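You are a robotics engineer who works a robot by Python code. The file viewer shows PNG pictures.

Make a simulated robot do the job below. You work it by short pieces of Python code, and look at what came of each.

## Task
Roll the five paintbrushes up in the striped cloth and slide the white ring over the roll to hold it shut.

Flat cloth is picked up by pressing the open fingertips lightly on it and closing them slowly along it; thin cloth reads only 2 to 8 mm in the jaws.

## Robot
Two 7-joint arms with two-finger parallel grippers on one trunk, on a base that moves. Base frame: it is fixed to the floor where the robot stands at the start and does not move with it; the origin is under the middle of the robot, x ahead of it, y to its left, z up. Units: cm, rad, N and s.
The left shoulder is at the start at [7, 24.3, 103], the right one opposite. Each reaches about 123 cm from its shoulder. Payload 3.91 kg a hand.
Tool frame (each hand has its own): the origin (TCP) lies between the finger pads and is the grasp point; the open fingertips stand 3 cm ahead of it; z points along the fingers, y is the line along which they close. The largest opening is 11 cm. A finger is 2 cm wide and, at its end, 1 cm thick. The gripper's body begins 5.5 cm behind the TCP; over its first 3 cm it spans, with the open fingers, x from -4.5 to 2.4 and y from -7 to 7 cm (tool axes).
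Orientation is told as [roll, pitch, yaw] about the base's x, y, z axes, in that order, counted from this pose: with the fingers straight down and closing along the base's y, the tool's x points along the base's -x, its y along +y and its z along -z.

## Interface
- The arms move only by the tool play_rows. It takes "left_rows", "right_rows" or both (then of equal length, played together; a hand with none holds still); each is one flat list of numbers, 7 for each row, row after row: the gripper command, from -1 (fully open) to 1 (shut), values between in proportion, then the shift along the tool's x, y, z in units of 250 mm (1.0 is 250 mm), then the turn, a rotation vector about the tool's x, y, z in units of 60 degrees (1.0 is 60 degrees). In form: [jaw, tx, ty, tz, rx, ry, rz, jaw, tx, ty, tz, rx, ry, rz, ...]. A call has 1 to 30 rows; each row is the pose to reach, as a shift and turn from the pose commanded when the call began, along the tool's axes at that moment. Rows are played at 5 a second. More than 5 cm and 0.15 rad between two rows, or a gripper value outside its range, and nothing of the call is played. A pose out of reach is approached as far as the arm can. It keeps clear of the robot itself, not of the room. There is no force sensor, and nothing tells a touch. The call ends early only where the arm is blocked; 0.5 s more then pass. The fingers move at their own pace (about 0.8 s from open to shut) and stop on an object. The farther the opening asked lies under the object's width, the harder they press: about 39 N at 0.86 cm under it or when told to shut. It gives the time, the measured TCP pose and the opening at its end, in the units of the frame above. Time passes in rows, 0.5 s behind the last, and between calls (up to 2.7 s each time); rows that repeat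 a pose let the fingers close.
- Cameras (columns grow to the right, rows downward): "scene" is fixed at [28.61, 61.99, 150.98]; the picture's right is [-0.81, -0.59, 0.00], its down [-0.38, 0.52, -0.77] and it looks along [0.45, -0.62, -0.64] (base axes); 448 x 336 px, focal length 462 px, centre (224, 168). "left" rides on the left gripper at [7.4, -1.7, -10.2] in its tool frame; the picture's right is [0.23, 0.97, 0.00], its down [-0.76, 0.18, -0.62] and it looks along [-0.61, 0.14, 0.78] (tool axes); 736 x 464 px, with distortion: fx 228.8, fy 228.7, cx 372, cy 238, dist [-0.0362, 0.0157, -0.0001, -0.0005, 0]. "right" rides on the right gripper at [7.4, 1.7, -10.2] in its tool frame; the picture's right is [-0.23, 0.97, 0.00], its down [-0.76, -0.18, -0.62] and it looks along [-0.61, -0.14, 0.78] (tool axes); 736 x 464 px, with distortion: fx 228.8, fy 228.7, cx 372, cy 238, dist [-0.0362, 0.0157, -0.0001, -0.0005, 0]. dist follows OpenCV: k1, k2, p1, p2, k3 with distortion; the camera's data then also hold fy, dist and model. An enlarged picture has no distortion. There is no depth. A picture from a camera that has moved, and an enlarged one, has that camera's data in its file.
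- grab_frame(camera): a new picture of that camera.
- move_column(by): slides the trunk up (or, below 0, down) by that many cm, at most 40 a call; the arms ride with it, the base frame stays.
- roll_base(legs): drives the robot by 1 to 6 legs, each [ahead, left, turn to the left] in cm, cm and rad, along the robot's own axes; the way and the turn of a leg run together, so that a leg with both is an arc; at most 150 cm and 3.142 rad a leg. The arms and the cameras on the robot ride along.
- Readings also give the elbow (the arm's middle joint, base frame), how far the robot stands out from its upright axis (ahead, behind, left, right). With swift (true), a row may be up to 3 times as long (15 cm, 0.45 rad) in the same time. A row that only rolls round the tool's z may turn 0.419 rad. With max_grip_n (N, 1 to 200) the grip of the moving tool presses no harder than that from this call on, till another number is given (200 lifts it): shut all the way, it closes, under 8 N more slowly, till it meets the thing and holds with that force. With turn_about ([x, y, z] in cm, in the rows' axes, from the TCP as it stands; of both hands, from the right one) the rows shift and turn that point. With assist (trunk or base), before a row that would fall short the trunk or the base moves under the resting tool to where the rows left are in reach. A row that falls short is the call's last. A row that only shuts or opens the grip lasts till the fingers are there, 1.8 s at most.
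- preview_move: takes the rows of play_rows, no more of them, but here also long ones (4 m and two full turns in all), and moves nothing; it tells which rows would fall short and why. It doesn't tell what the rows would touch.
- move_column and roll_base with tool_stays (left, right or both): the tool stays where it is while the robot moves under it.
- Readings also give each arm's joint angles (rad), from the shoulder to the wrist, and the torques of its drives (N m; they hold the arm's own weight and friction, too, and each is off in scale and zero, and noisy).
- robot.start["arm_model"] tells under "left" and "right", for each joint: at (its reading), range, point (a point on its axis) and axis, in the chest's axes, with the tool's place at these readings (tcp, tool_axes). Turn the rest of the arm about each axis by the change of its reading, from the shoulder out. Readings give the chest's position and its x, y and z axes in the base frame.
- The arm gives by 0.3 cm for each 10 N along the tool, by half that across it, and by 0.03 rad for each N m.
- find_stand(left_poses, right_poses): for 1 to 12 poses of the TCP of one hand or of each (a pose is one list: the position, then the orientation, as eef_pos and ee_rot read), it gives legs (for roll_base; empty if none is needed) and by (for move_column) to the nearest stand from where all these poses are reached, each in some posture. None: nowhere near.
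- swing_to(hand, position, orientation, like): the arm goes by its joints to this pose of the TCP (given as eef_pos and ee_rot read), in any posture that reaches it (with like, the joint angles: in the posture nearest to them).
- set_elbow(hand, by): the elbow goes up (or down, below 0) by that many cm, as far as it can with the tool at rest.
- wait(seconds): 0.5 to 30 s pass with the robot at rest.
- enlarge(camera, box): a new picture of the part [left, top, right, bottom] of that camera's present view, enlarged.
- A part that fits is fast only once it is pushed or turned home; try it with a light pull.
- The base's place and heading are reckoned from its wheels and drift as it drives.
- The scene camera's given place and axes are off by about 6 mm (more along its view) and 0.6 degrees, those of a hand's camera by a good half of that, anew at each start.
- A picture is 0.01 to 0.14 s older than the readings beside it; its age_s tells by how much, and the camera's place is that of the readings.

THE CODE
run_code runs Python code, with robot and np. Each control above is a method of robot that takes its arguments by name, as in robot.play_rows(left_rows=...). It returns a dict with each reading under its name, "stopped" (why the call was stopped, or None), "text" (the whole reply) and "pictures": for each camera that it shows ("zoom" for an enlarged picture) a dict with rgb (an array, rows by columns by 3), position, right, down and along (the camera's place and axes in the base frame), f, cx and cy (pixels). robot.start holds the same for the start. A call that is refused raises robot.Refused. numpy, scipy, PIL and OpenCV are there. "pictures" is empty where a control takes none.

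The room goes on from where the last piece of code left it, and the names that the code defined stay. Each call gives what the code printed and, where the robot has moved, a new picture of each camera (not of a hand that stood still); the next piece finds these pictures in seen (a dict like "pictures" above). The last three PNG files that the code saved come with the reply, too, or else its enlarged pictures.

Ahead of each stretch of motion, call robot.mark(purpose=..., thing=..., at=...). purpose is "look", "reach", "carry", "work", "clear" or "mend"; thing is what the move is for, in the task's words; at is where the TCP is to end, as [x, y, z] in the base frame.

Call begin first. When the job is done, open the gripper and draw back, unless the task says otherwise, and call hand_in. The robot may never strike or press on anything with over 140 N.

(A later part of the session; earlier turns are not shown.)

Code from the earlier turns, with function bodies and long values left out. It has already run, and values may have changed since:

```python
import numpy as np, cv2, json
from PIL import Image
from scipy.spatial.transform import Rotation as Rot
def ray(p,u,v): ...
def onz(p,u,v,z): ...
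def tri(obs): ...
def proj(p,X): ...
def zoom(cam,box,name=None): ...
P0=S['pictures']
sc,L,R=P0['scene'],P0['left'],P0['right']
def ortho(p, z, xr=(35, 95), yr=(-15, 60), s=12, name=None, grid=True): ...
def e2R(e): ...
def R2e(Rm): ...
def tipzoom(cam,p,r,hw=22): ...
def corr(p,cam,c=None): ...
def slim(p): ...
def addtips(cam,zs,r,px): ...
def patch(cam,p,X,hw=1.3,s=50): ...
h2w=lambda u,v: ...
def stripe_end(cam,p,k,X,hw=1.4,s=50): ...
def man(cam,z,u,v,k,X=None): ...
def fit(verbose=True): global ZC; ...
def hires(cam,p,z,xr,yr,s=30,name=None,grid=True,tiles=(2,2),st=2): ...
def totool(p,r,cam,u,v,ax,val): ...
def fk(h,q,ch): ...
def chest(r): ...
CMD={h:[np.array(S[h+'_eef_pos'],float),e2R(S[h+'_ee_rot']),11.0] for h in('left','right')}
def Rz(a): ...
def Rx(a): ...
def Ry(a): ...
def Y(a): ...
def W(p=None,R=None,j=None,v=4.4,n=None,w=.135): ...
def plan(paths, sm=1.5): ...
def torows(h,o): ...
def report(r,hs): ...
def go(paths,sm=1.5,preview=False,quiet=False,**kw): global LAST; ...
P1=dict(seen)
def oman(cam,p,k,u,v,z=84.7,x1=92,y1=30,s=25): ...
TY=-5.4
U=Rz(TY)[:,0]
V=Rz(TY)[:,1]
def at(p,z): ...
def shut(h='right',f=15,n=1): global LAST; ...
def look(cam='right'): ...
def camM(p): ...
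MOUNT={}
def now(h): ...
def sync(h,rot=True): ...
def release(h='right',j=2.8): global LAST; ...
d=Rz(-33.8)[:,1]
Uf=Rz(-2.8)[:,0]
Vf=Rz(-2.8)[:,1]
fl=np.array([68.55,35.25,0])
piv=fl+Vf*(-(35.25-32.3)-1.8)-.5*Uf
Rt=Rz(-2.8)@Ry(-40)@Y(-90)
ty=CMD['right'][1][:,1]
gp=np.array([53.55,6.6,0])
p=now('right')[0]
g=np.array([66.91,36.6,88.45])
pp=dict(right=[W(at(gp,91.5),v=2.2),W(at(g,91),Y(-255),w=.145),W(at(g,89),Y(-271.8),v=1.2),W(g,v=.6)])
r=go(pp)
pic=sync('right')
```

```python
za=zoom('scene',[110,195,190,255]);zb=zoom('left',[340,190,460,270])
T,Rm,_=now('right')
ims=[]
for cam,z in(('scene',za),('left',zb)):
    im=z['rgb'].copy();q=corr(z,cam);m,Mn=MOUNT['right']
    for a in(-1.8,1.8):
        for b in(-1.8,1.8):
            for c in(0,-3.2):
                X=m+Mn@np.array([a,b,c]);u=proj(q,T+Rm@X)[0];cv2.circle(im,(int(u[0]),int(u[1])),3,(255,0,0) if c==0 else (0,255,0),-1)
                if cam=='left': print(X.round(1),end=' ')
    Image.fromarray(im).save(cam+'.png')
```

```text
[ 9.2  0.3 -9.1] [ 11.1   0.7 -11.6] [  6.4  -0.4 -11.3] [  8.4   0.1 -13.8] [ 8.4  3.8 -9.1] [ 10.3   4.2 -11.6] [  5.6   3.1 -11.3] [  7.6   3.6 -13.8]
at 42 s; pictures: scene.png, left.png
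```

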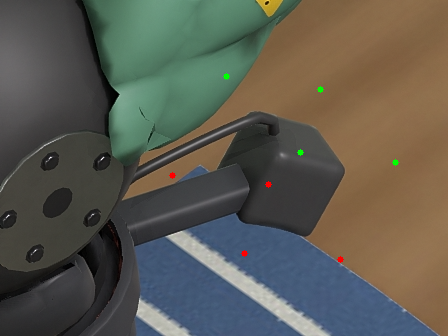

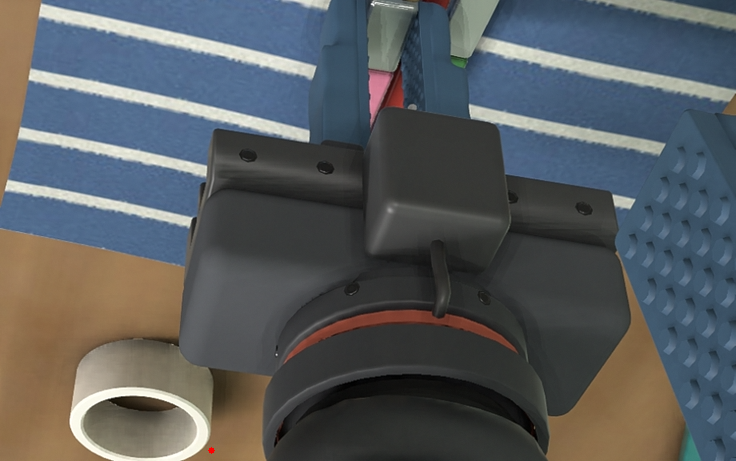

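```python
p=CMD['right'][0]+[0.03,0,.1]
robot.mark(purpose='clear',thing='pink paintbrush',at=at(p,91).tolist())
go(dict(right=[W(p,j=2.3,n=1),W(n=1.5),W(at(p,90),n=1.5)]),sm=.5,quiet=True)
robot.mark(purpose='reach',thing='yellow paintbrush',at=[79.5,-3.5,87])
r=go(dict(right=[W([69,32,92],Y(-262),2.6),W([78.7,-2.5,91],Y(-188),3.2),W([79.5,-3.5,89],Y(-186.8),v=1.3)]))
pic=sync('right')
hires('right',pic,84.75,(68,88),(-10,2),s=40,name='a.png',tiles=(2,1));hires('left',P1['left'],84.95,(62,75),(20,44),s=40,name='b.png',tiles=(1,2));hires('scene',sc,84.95,(62,75),(20,44),s=40,name='c.png',tiles=(1,2));0
```

```text
15 rows
right pos [79.44 -3.55 89.24] err [-0.06 -0.05  0.24] rot err [-0.004  0.001 -0.001] open 3.21 q [1.91, 0.52, -1.92, 1.7, -1.3, 1.35, 1.23] elbow [53.34, -48.27, 117.68]
t 48.4 stopped None
sync right [79.37 -3.47 89.17] off [-0.13  0.03  0.17] [-0.0031 -0.0003 -0.0039]
at 48 s; pictures: scene, right, a.png, b.png, c.png
```

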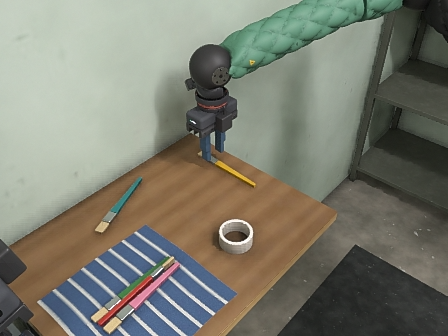

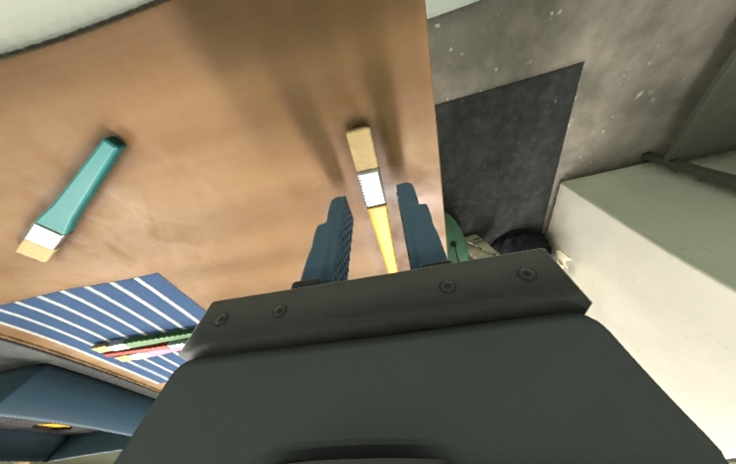

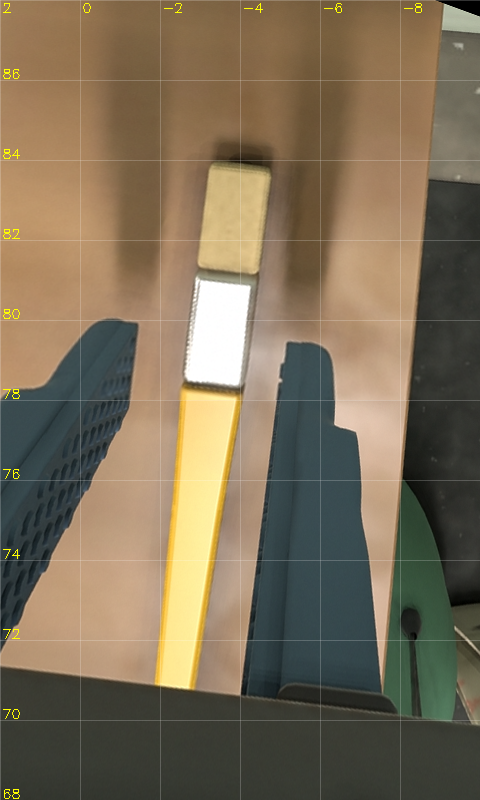

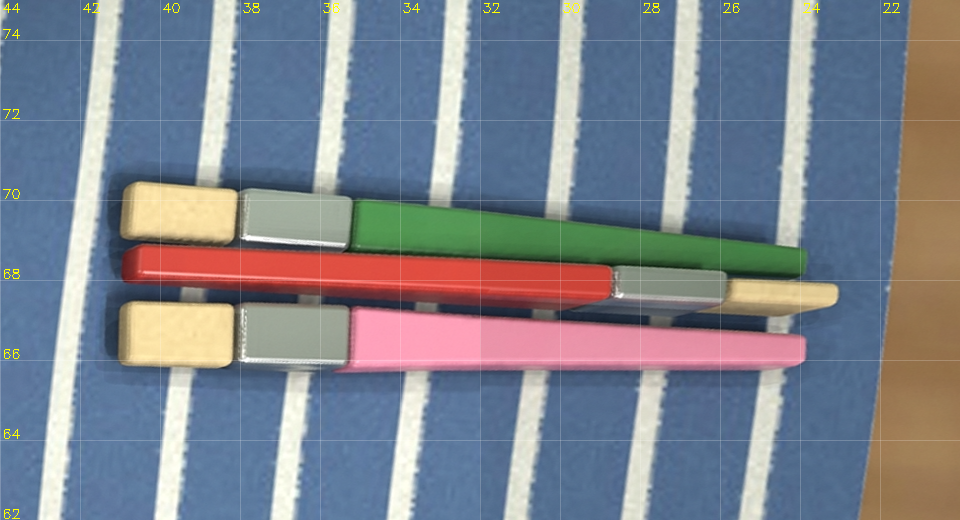

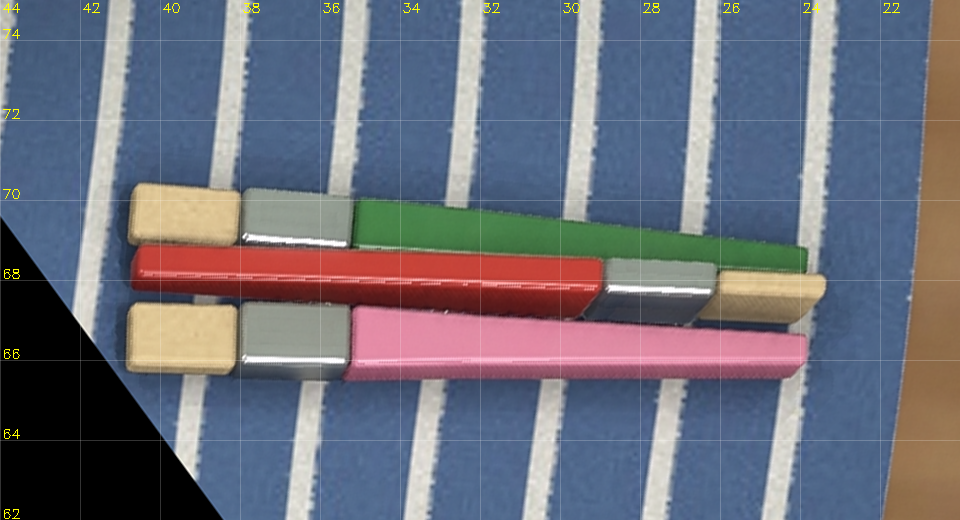

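```python
gp=np.array([79.7,-3.5,0])
go(dict(right=[W(at(gp,87.7),Y(-187),v=1),W(at(gp,87.1),v=.4),W(n=1)]))
r=shut(f=6);p=now('right')[0];print(p)
assert 1.2<r['right_opening']<1.8
g=np.array([66.88,36.6,88.45])
robot.mark(purpose='carry',thing='yellow paintbrush',at=g.tolist())
r=go(dict(right=[W(at(gp,91.8),v=2.2),W(at(g-[0,1,0],91.3),Y(-95)),W(at(g,89.2),Y(-91.8),v=1.2),W(g,v=.5)]))
pic=sync('right')
zoom('right',[270,60,520,275],'a.png');hires('scene',sc,85.9,(62,75),(20,44),s=40,name='b.png',tiles=(1,2));hires('right',pic,85.9,(62,75),(26,44),s=50,name='c.png',tiles=(1,2));0
```

```text
6 rows
right pos [79.7  -3.45 87.21] err [0.   0.05 0.11] rot err [-0.004  0.001  0.003] open 3.21 q [1.88, 0.51, -1.92, 1.7, -1.32, 1.33, 1.23] elbow [53.92, -47.66, 116.93]
t 49.7 stopped None
right pos [79.83 -3.51 87.34] err [ 0.13 -0.01  0.24] rot err [-0.005 -0.     0.003] open 1.55 q [1.88, 0.51, -1.92, 1.7, -1.32, 1.33, 1.23] elbow [53.92, -47.66, 116.93]
t 51.5 stopped None
[79.73054652 -3.55391702 87.23595083]
19 rows
right pos [66.79 36.65 88.66] err [-0.09  0.05  0.21] rot err [-0.003 -0.003  0.005] open 1.55 q [1.78, -0.1, -1.7, 1.44, -1.35, 1.43, -0.03] elbow [59.15, -15.36, 113.95]
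t 55.6 stopped None
sync right [66.83 36.68 88.78] off [-0.05  0.08  0.33] [-0.0003  0.0015  0.0033]
at 56 s; pictures: scene, right, a.png, b.png, c.png
```

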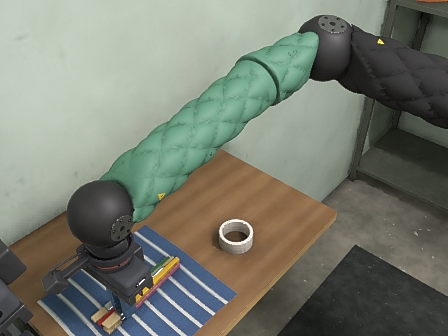

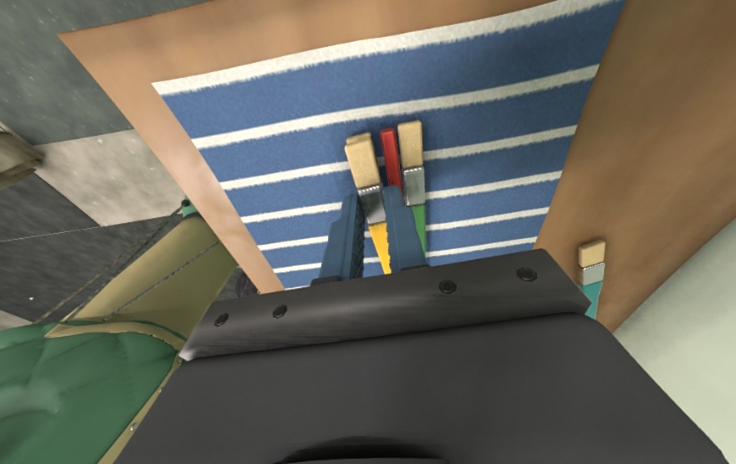

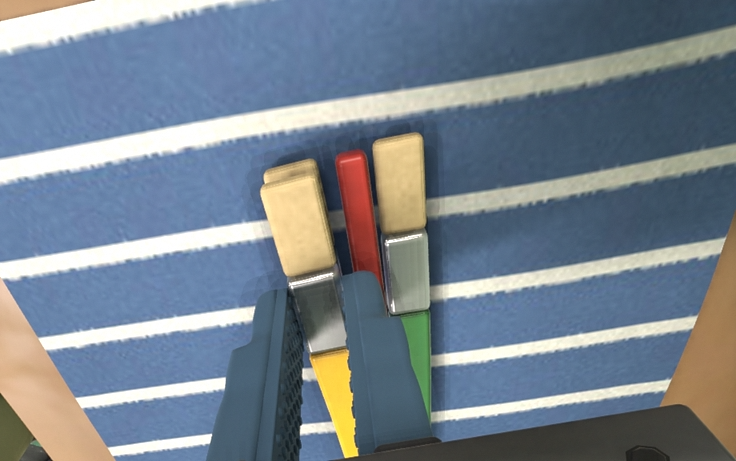

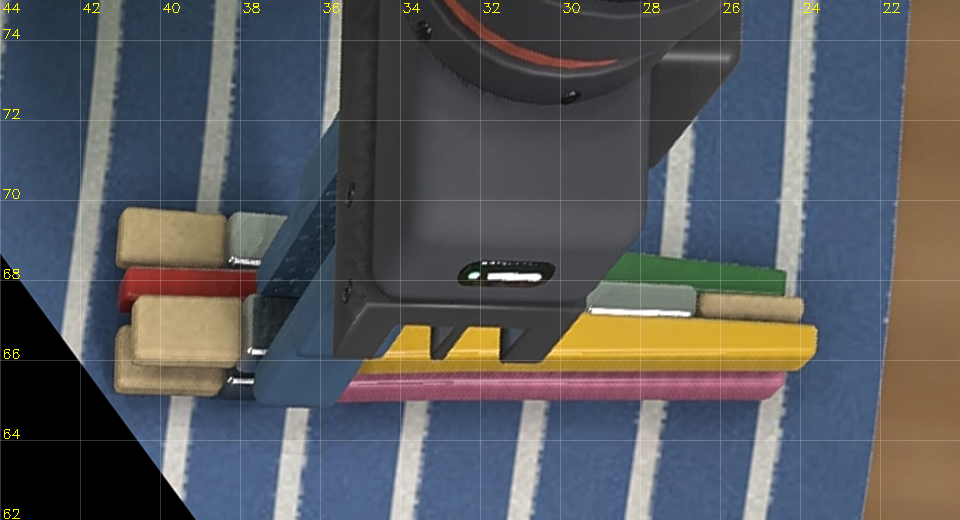

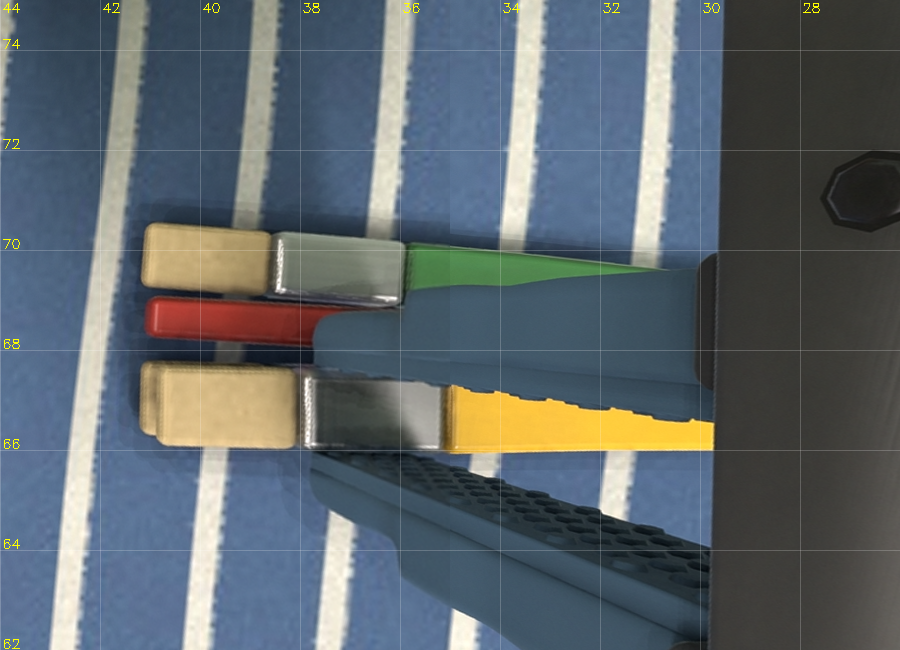

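```python
p=CMD['right'][0]+[0.0,.1,-.42]
go(dict(right=[W(p,n=1.5),W(n=1)]),sm=.5,quiet=True)
robot.mark(purpose='clear',thing='yellow paintbrush',at=at(p,91).tolist())
go(dict(right=[W(j=2.3,n=1),W(n=1.5),W(at(p,90.3),n=1.5)]),sm=.5,quiet=True)
robot.mark(purpose='reach',thing='teal paintbrush',at=[84.95,23.1,87.1])
r=go(dict(right=[W([78,27,92],Y(-205),2.8,w=.145),W([84.5,23.3,91],Y(-250),3.1,w=.145),W([84.95,23.1,89],Y(-254.6),v=1.3)]))
pic=sync('right')
hires('right',pic,84.75,(80,92),(10,30),s=40,name='a.png',tiles=(1,2));hires('left',P1['left'],85.75,(62,75),(20,44),s=40,name='b.png',tiles=(1,2));0
```

```text
23 rows
right pos [84.9  22.94 88.74] err [-0.05 -0.16 -0.26] rot err [0.    0.002 0.006] open 3.06 q [1.91, 0.01, -1.98, 1.23, -1.1, 1.3, 2.39] elbow [58.64, -21.16, 119.31]
t 63.2 stopped None
sync right [84.97 22.92 88.85] off [ 0.02 -0.18 -0.15] [0.0003 0.0004 0.0025]
at 63 s; pictures: scene, right, a.png, b.png
```

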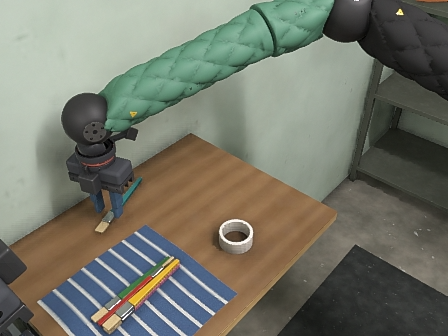

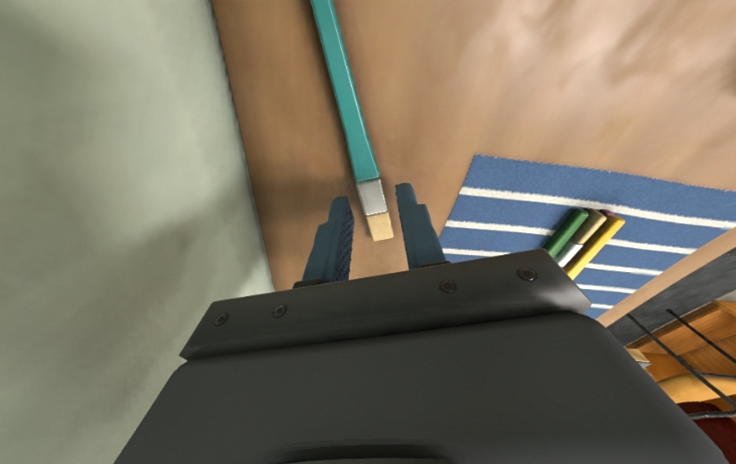

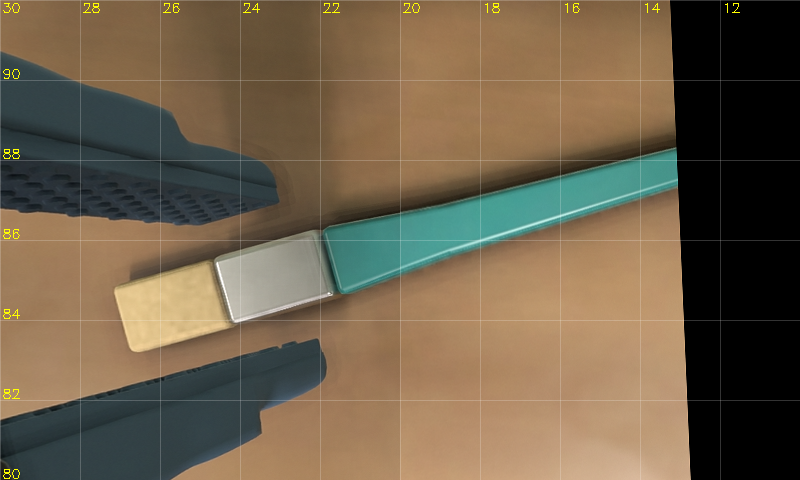

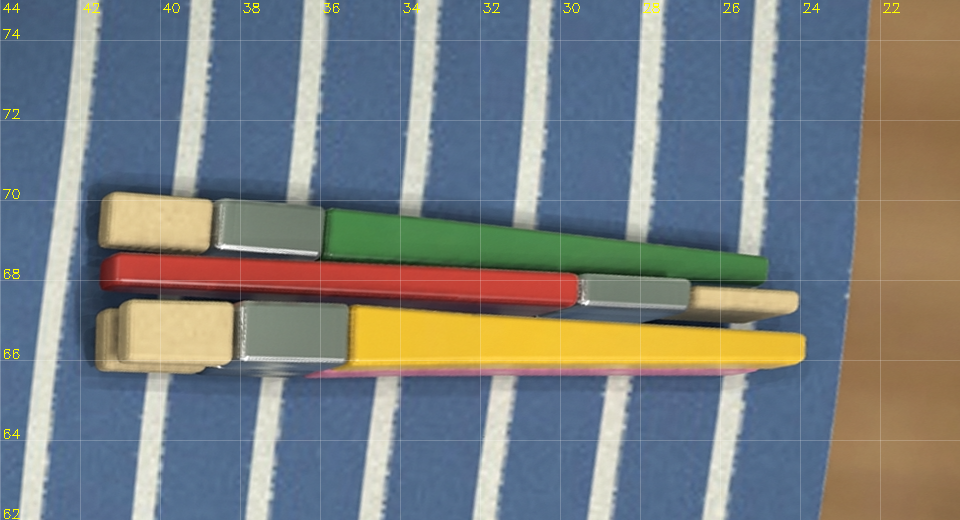

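```python
gp=np.array([85.1,23.15,0])
go(dict(right=[W(at(gp,87.7),Y(-254.8),v=1),W(at(gp,87.08),v=.4),W(n=1)]))
r=shut(f=6);p=now('right')[0];print(p)
assert 1.3<r['right_opening']<1.9
g=np.array([69.72,36.6,88.7])
robot.mark(purpose='carry',thing='teal paintbrush',at=g.tolist())
pp=dict(right=[W(at(gp,90.8),v=2.2),W(at(g+[.8,-.5,0],91),Y(-274),v=3.5),W(at(g,89.4),Y(-275.9),v=1.1),W(g,v=.5)])
r=go(pp)
pic=sync('right')
zoom('right',[240,0,490,275],'a.png');hires('right',pic,86.2,(62,75),(26,44),s=50,name='c.png',tiles=(1,2));0
```

```text
6 rows
right pos [85.15 23.19 87.02] err [ 0.05  0.04 -0.06] rot err [-0.     0.004  0.002] open 3.06 q [1.89, 0.0, -1.99, 1.22, -1.11, 1.28, 2.4] elbow [58.88, -20.76, 118.34]
t 64.5 stopped None
right pos [85.06 23.15 87.02] err [-0.04 -0.   -0.06] rot err [-0.003 -0.004  0.001] open 1.79 q [1.89, 0.0, -2.0, 1.23, -1.11, 1.28, 2.4] elbow [58.9, -20.65, 118.57]
t 66.1 stopped None
[85.09380859 23.22310892 87.00662397]
12 rows
right pos [69.64 36.68 88.56] err [-0.08  0.08 -0.14] rot err [ 0.     0.    -0.003] open 1.79 q [2.0, -0.17, -1.98, 1.38, -1.03, 1.2, 3.04] elbow [55.43, -11.76, 123.53]
t 68.8 stopped None
sync right [69.58 36.68 88.66] off [-0.14  0.08 -0.04] [ 0.0005 -0.0016 -0.0036]
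at 69 s; pictures: scene, right, a.png, c.png
```

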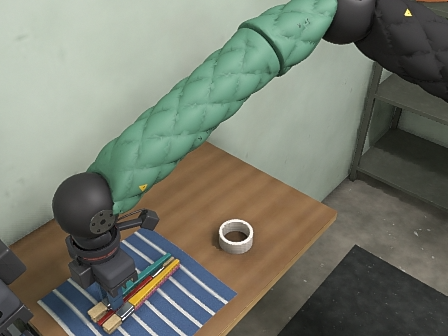

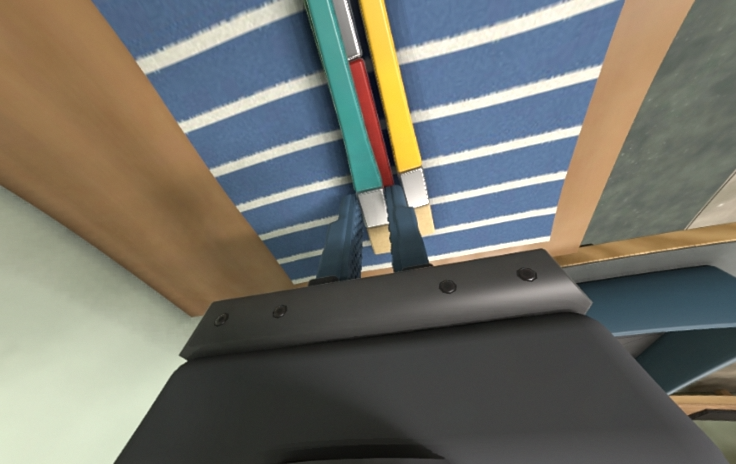

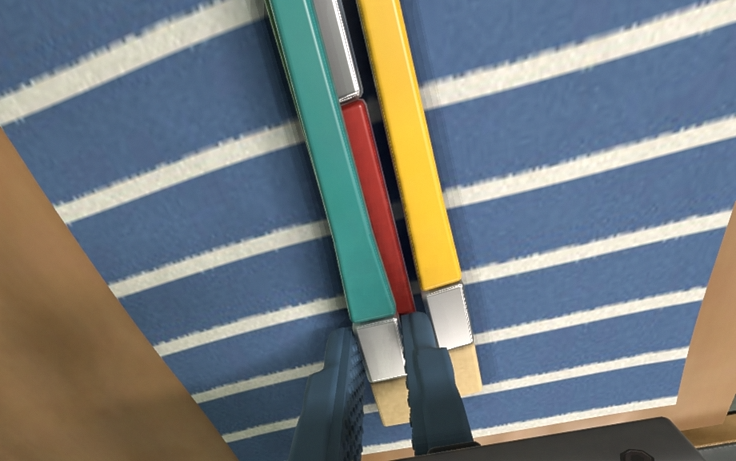

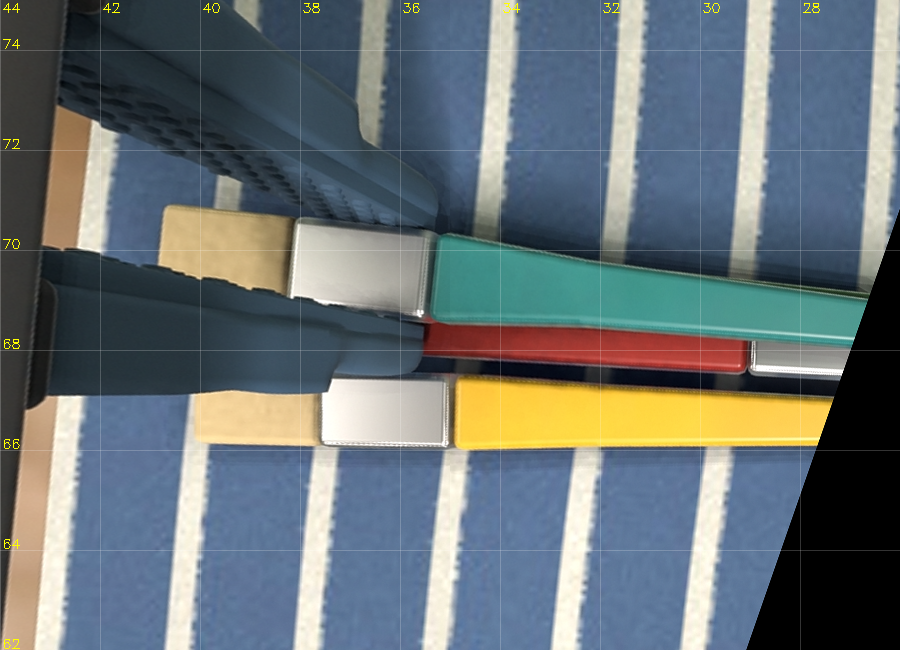

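```python
p=CMD['right'][0]+[0.16,0,-.3]
go(dict(right=[W(p,n=1.5),W(n=1)]),sm=.5,quiet=True)
robot.mark(purpose='clear',thing='teal paintbrush',at=at(p,90.3).tolist())
go(dict(right=[W(j=2.25,n=1),W(n=1.5),W(at(p,90.3),n=2)]),sm=.5,quiet=True)
robot.mark(purpose='reach',thing='five paintbrushes',at=[67.95,32.2,87.5])
r=go(dict(right=[W([68.2,33,90.4],Y(-274),5.6,n=3),W([67.95,32.2,89.4],n=1.5)]),sm=1)
pic=sync('right')
hires('right',pic,85.75,(62,75),(22,44),s=45,name='c.png',tiles=(1,2));zoom('left',[365,150,465,240],'b.png');0
```

```text
6 rows
right pos [68.15 32.28 89.35] err [ 0.2   0.08 -0.05] rot err [-0.001  0.005  0.006] open 5.57 q [2.03, -0.09, -1.98, 1.5, -1.04, 1.18, 3.03] elbow [55.85, -16.24, 125.51]
t 73.5 stopped None
sync right [68.07 32.14 89.26] off [ 0.12 -0.06 -0.14] [-0.0016  0.0046  0.0019]
at 74 s; pictures: scene, right, c.png, b.png
```

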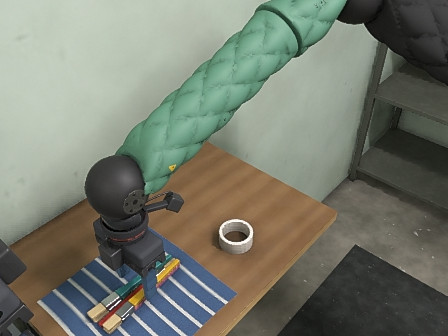

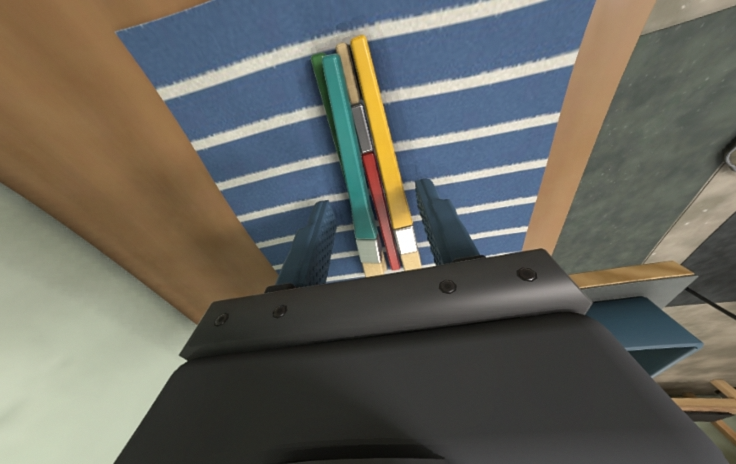

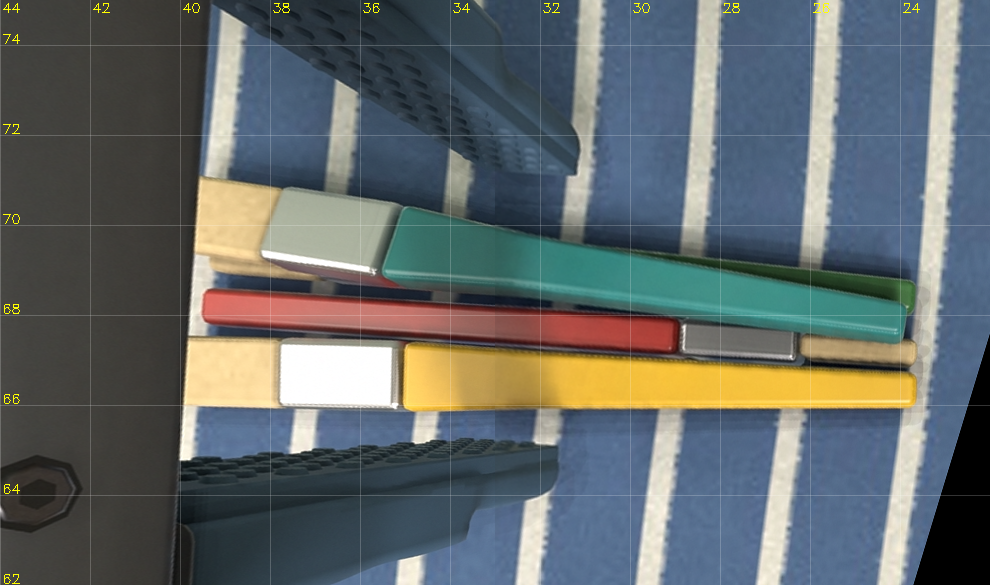

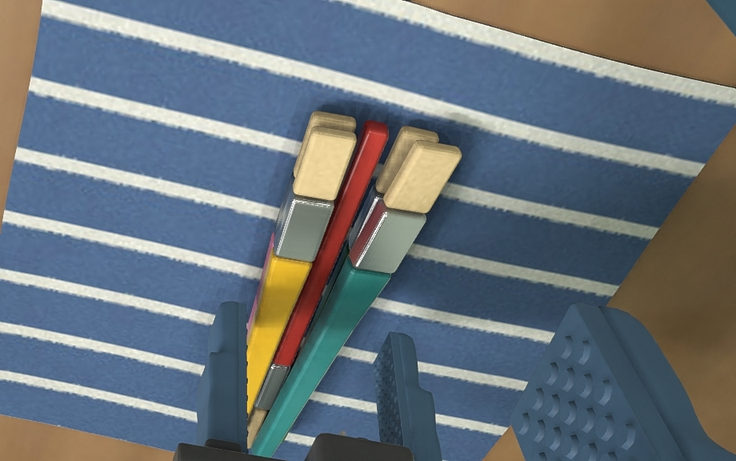

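```python
g=np.array([68.0,33.2,87.5])
robot.mark(purpose='work',thing='five paintbrushes',at=g.tolist())
go(dict(right=[W(g+[0,0,.7],v=1),W(g,v=.5),W(n=1)]),sm=1)
r=shut(f=5)
p,Rm,pic=now('right');print(p)
hires('right',pic,85.75,(62,75),(22,44),s=45,name='c.png',tiles=(1,2));zoom('left',[365,150,465,240],'b.png');zoom('right',[260,0,460,200],'a.png');0
```

```text
5 rows
right pos [68.05 33.31 87.63] err [0.05 0.11 0.13] rot err [-0.    -0.001  0.004] open 5.57 q [2.02, -0.11, -2.0, 1.48, -1.04, 1.16, 3.02] elbow [55.76, -14.72, 125.06]
t 74.6 stopped None
right pos [68.01 33.31 87.6 ] err [0.01 0.11 0.1 ] rot err [-0.003 -0.002 -0.002] open 3.74 q [2.02, -0.12, -2.0, 1.48, -1.04, 1.16, 3.03] elbow [55.55, -14.99, 125.13]
t 79.8 stopped None
[68.1896336  33.27749998 87.59767365]
at 82 s; pictures: scene, right, c.png, b.png, a.png
```

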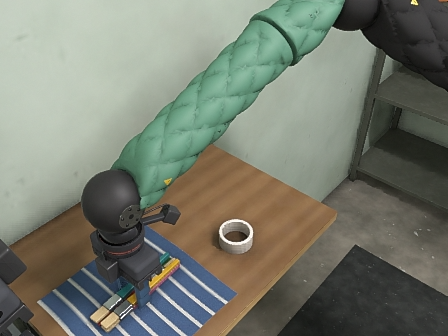

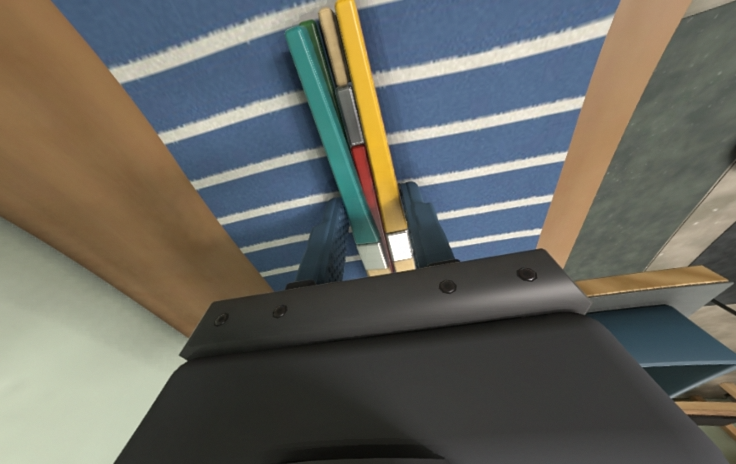

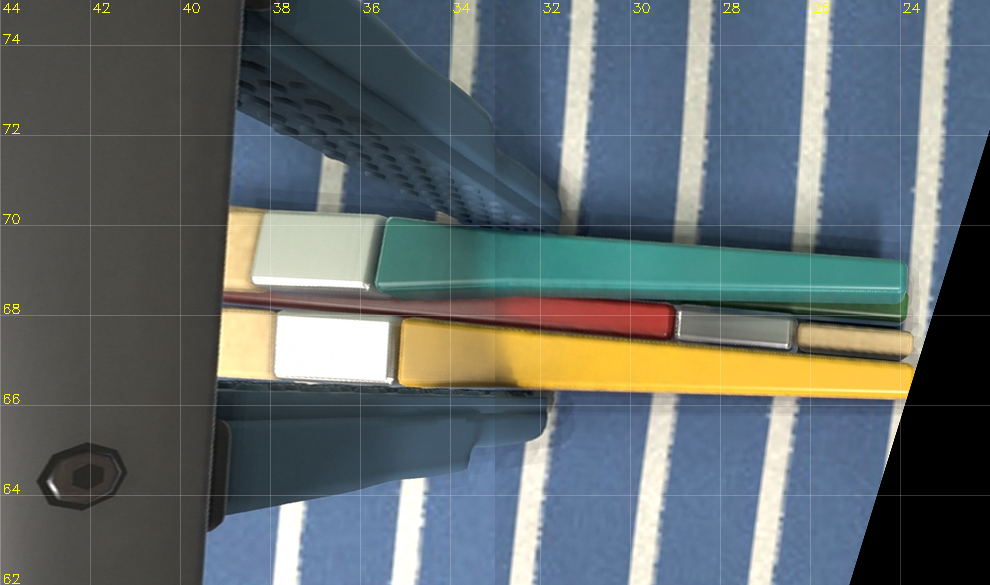

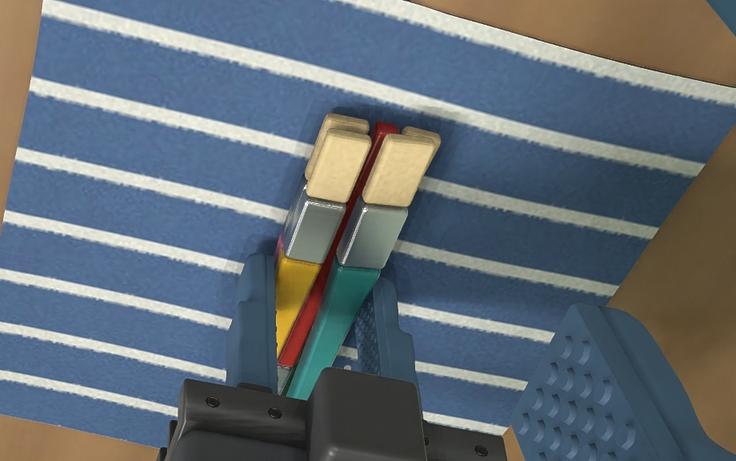

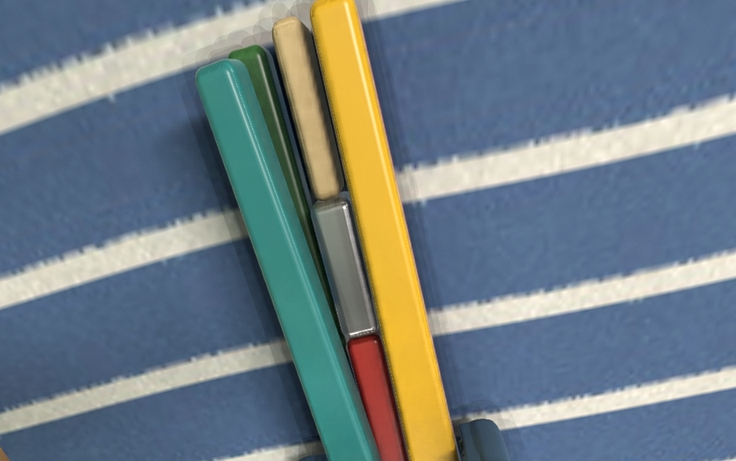

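```python
Xc,e=tri([(corr(P0['left'],'left'),395,198),(corr(P1['left'],'left'),466,133)]);print(Xc,e)
o,d=ray(corr(P1['left'],'left'),697,407);print(o+d*((Xc-o)@V)/(d@V))
YR=Y(TY-270);YL=Y(TY-90)
eR=np.array([78.86,25.5,0]);eL=np.array([80.08,38.3,0])
save=[list(CMD['right']),list(CMD['left'])]
sync('right');sync('left');CMD['right'][2]=5.0
pp=dict(right=[W(at(CMD['right'][0],90.6),v=1.6),W([72,26.5,91],YR,4),W(at(eR-1.7*U,90.3),j=3.4),W(at(eR-1.7*U,89))],
        left=[W([60,50,109]),W([64,40,101],YL,7),W(at(eL-2*U,91),j=3.4),W(at(eL-1.7*U,89),v=1.4)])
go(pp,preview=True)
```

```text
[70.50365493 51.55840538 90.9813292 ] [0.21, 0.21]
[ 77.22400387  50.92314537 117.42126343]
sync right [68.19 33.28 87.6 ] off [0.19 0.08 0.1 ] [-0.0037 -0.0025 -0.0032]
sync left [ 59.66  53.95 111.03] off [ 0.02  0.01 -0.02] [0.0009 0.0032 0.0047]
12 rows: every row is in reach
at 84 s; pictures: scene
```

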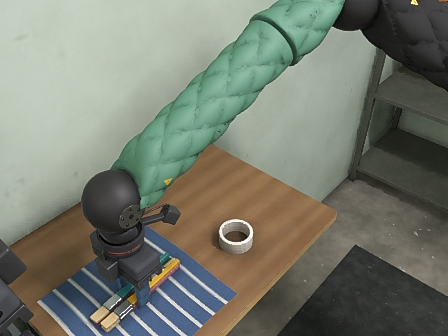

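```python
robot.mark(purpose='clear',thing='five paintbrushes',at=at(CMD['right'][0],90.6).tolist())
release('right',5.0)
robot.mark(purpose='reach',thing='striped cloth',at=at(eR-1.7*U,87.1).tolist())
r=go(pp)
pr=sync('right');pl=sync('left')
hires('right',pr,84.1,(62,84),(17,36),s=50,name='a.png',tiles=(3,2));hires('left',pl,84.1,(62,84),(30,48),s=50,name='b.png',tiles=(3,2));0
```

```text
12 rows
right pos [77.05 25.72 89.08] err [-0.12  0.06  0.08] rot err [0.004 0.004 0.   ] open 3.69 q [2.0, -0.01, -2.03, 1.41, -1.04, 1.2, 2.89] elbow [56.77, -20.56, 124.12]
left pos [78.5  38.32 88.94] err [ 0.11 -0.14 -0.06] rot err [ 0.002 -0.01  -0.009] open 3.38 q [1.45, 0.99, -1.29, 1.78, 1.51, -1.76, -0.91] elbow [39.42, 67.62, 100.16]
t 88.3 stopped None
sync right [77.17 25.66 88.95] off [ 0.    0.   -0.05] [ 0.0028  0.0005 -0.0011]
sync left [78.53 38.22 89.09] off [ 0.14 -0.24  0.09] [ 0.0039 -0.0115 -0.0046]
at 88 s; pictures: scene, right, left, a.png, b.png
```

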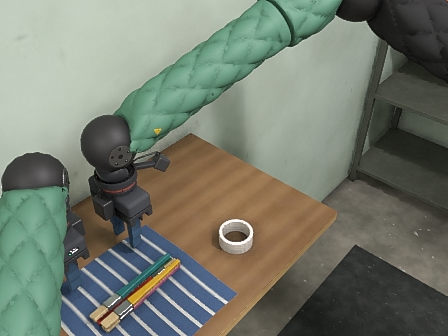

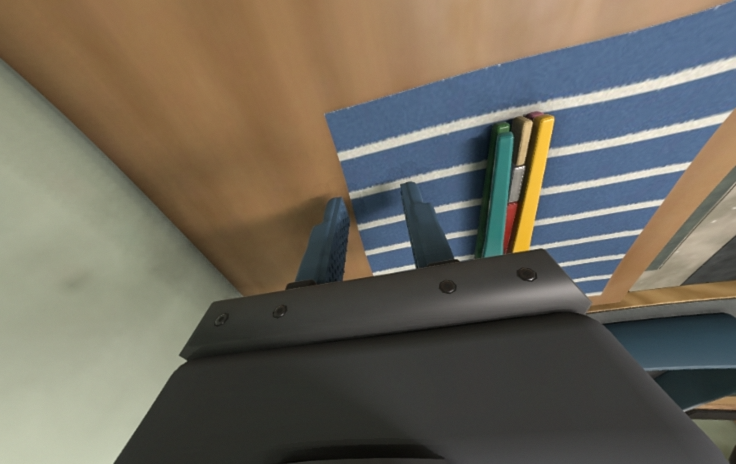

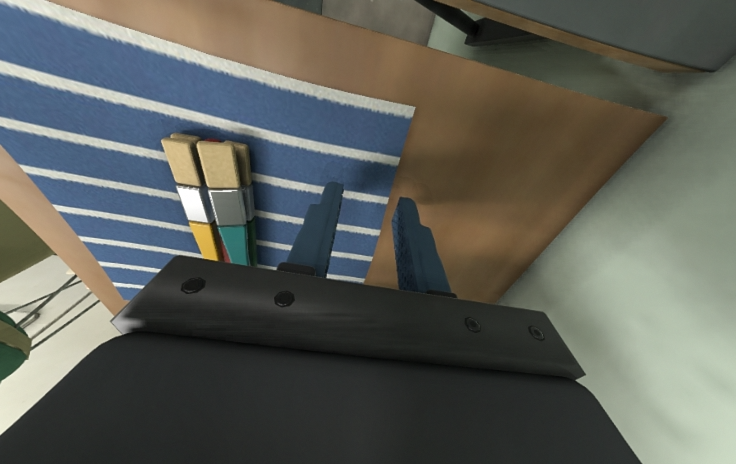

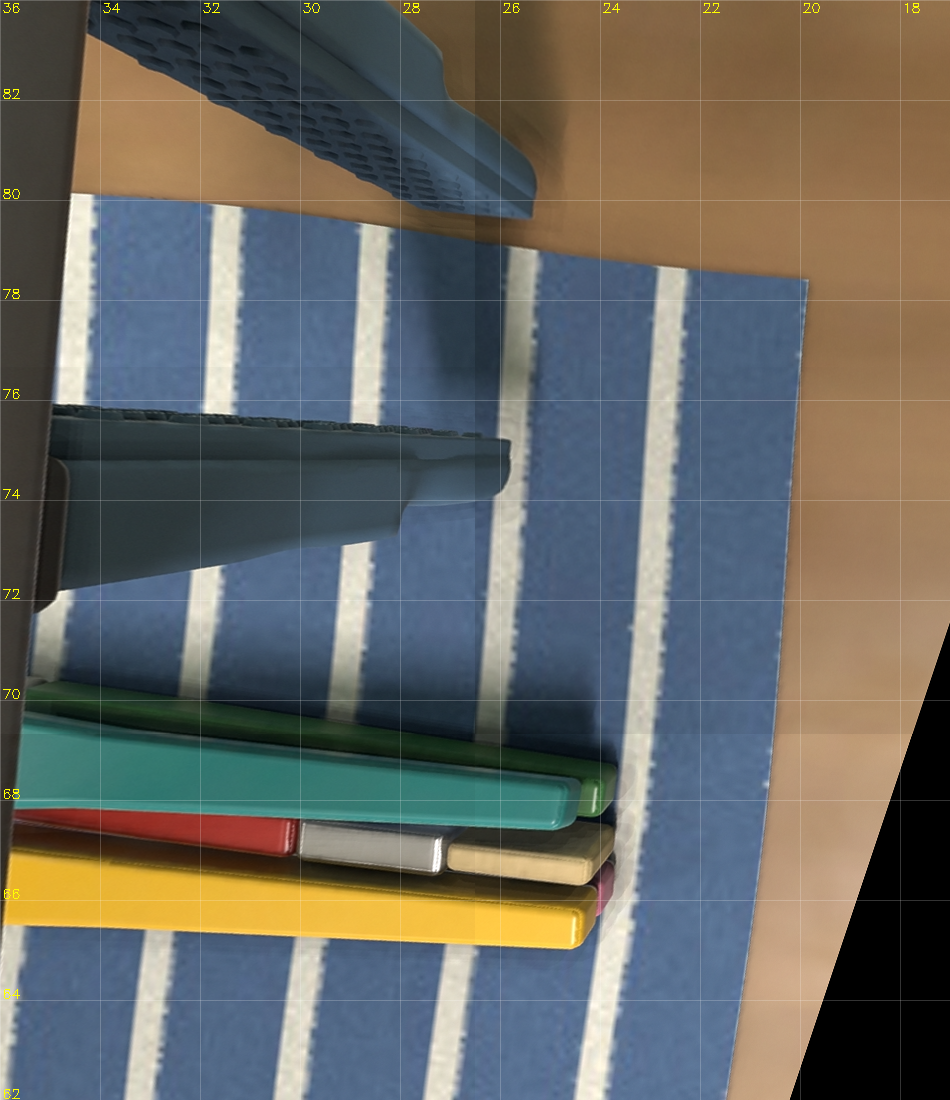

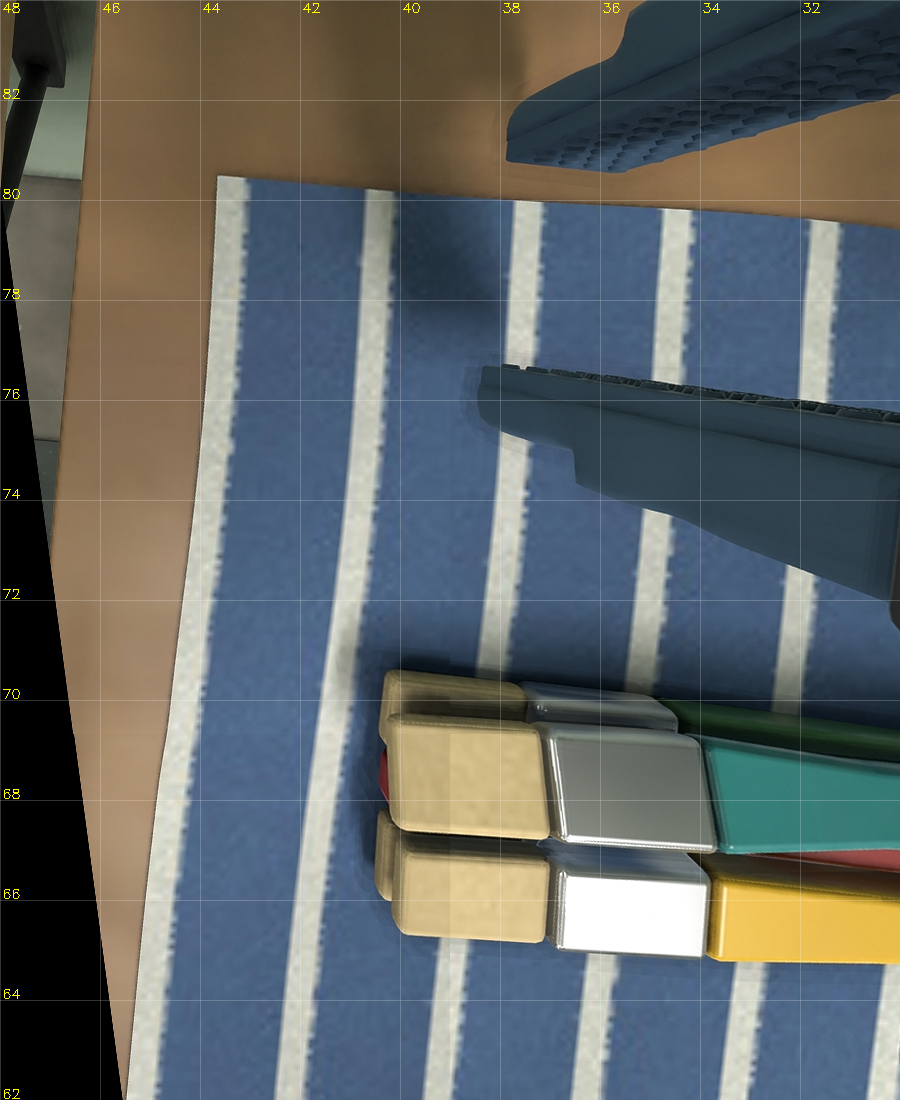

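```python
eR=np.array([78.98,25.6,0]);eL=np.array([80.05,38.3,0])
gR=eR-2.0*U;gL=eL-2.0*U
r=go(dict(right=[W(at(gR,87.8),YR,3.0,v=.8),W(at(gR,87.0),v=.35),W(n=1)],left=[W(at(gL,87.8),YL,3.0,v=.8),W(at(gL,87.0),v=.35),W(n=1)]),sm=1,max_grip_n=20)
for h in('right','left'):
    p,Rm,_=now(h);print(h,p.round(2),(p-CMD[h][0]).round(2),Rot.from_matrix(Rm@CMD[h][1].T).as_rotvec().round(4),r[h+'_joint torques'])
zoom('right',[270,110,470,260],'a.png');zoom('left',[280,110,480,260],'b.png');0
```

```text
7 rows
right pos [76.77 25.81 87.15] err [-0.22  0.02  0.15] rot err [ 0.002 -0.007  0.006] open 3.0 q [1.99, -0.01, -2.05, 1.43, -1.06, 1.18, 2.9] elbow [56.96, -20.14, 123.46]
left pos [77.89 38.65 87.17] err [-0.17  0.16  0.17] rot err [-0.002  0.003 -0.009] open 3.03 q [1.42, 1.0, -1.29, 1.78, 1.51, -1.75, -0.91] elbow [38.94, 68.05, 99.37]
t 90.0 stopped None
right [76.69 25.78 87.23] [-0.3  -0.01  0.23] [ 0.0017 -0.0059  0.0045] [47.74, 6.88, 13.38, -8.02, 0.25, 0.07, 0.14]
left [77.97 38.54 87.15] [-0.09  0.05  0.15] [-0.0031  0.0033 -0.0041] [37.22, 3.43, 16.28, 2.54, 0.29, -0.36, 0.35]
at 90 s; pictures: scene, right, left, a.png, b.png
```

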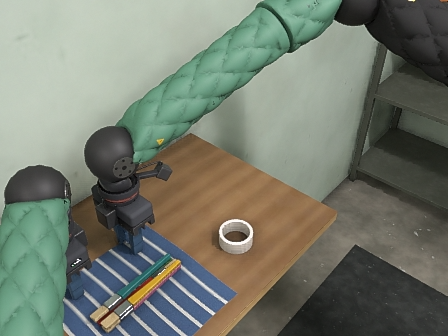

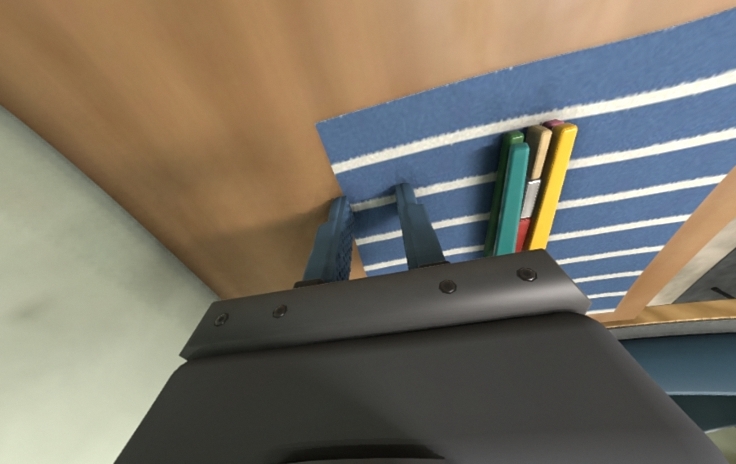

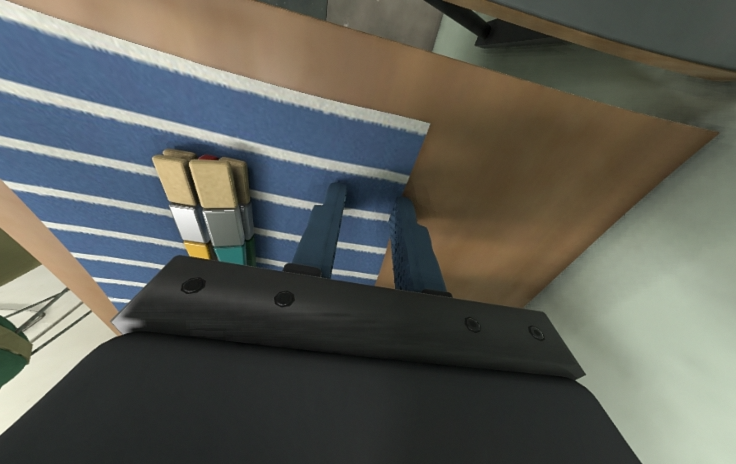

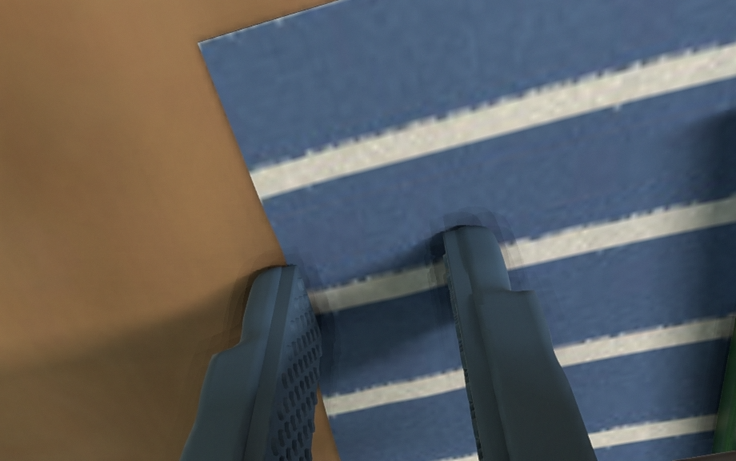

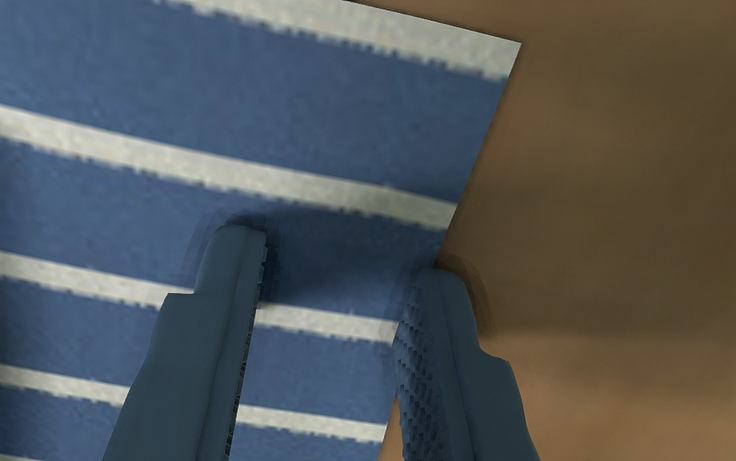

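```python
robot.mark(purpose='work',thing='striped cloth',at=(CMD['right'][0]-1.35*U).tolist())
r=go({h:[W(CMD[h][0]-[0,0,.06],n=1),W(CMD[h][0]-1.35*U-[0,0,.06],j=0,n=8),W(n=2)] for h in('right','left')},sm=0)
for h in('right','left'):
    p,Rm,_=now(h);print(h,p.round(2),(p-CMD[h][0]).round(2),r[h+'_joint torques'])
zoom('right',[270,90,500,260],'a.png');zoom('left',[250,90,480,260],'b.png');z=zoom('scene',[55,205,185,302]);Image.fromarray(z['rgb']).resize((896,672),Image.LANCZOS).save('c.png')
```

```text
11 rows
right pos [75.63 25.92 87.09] err [-0.01  0.    0.15] rot err [ 0.001 -0.005  0.004] open 0.62 q [2.0, -0.01, -2.05, 1.45, -1.06, 1.16, 2.92] elbow [57.01, -20.26, 124.01]
left pos [76.49 38.68 87.03] err [-0.22  0.06  0.09] rot err [-0.002  0.003 -0.007] open 0.61 q [1.42, 1.02, -1.3, 1.82, 1.51, -1.74, -0.89] elbow [37.95, 68.75, 99.66]
t 92.4 stopped None
right [75.59 25.89 87.08] [-0.05 -0.03  0.14] [45.14, 6.39, 12.05, -6.36, 0.47, 0.18, 0.17]
left [76.41 38.9  87.16] [-0.3   0.28  0.22] [35.02, 4.58, 15.41, 1.68, -0.2, -0.41, 0.37]
at 92 s; pictures: scene, right, left, a.png, b.png, c.png
```

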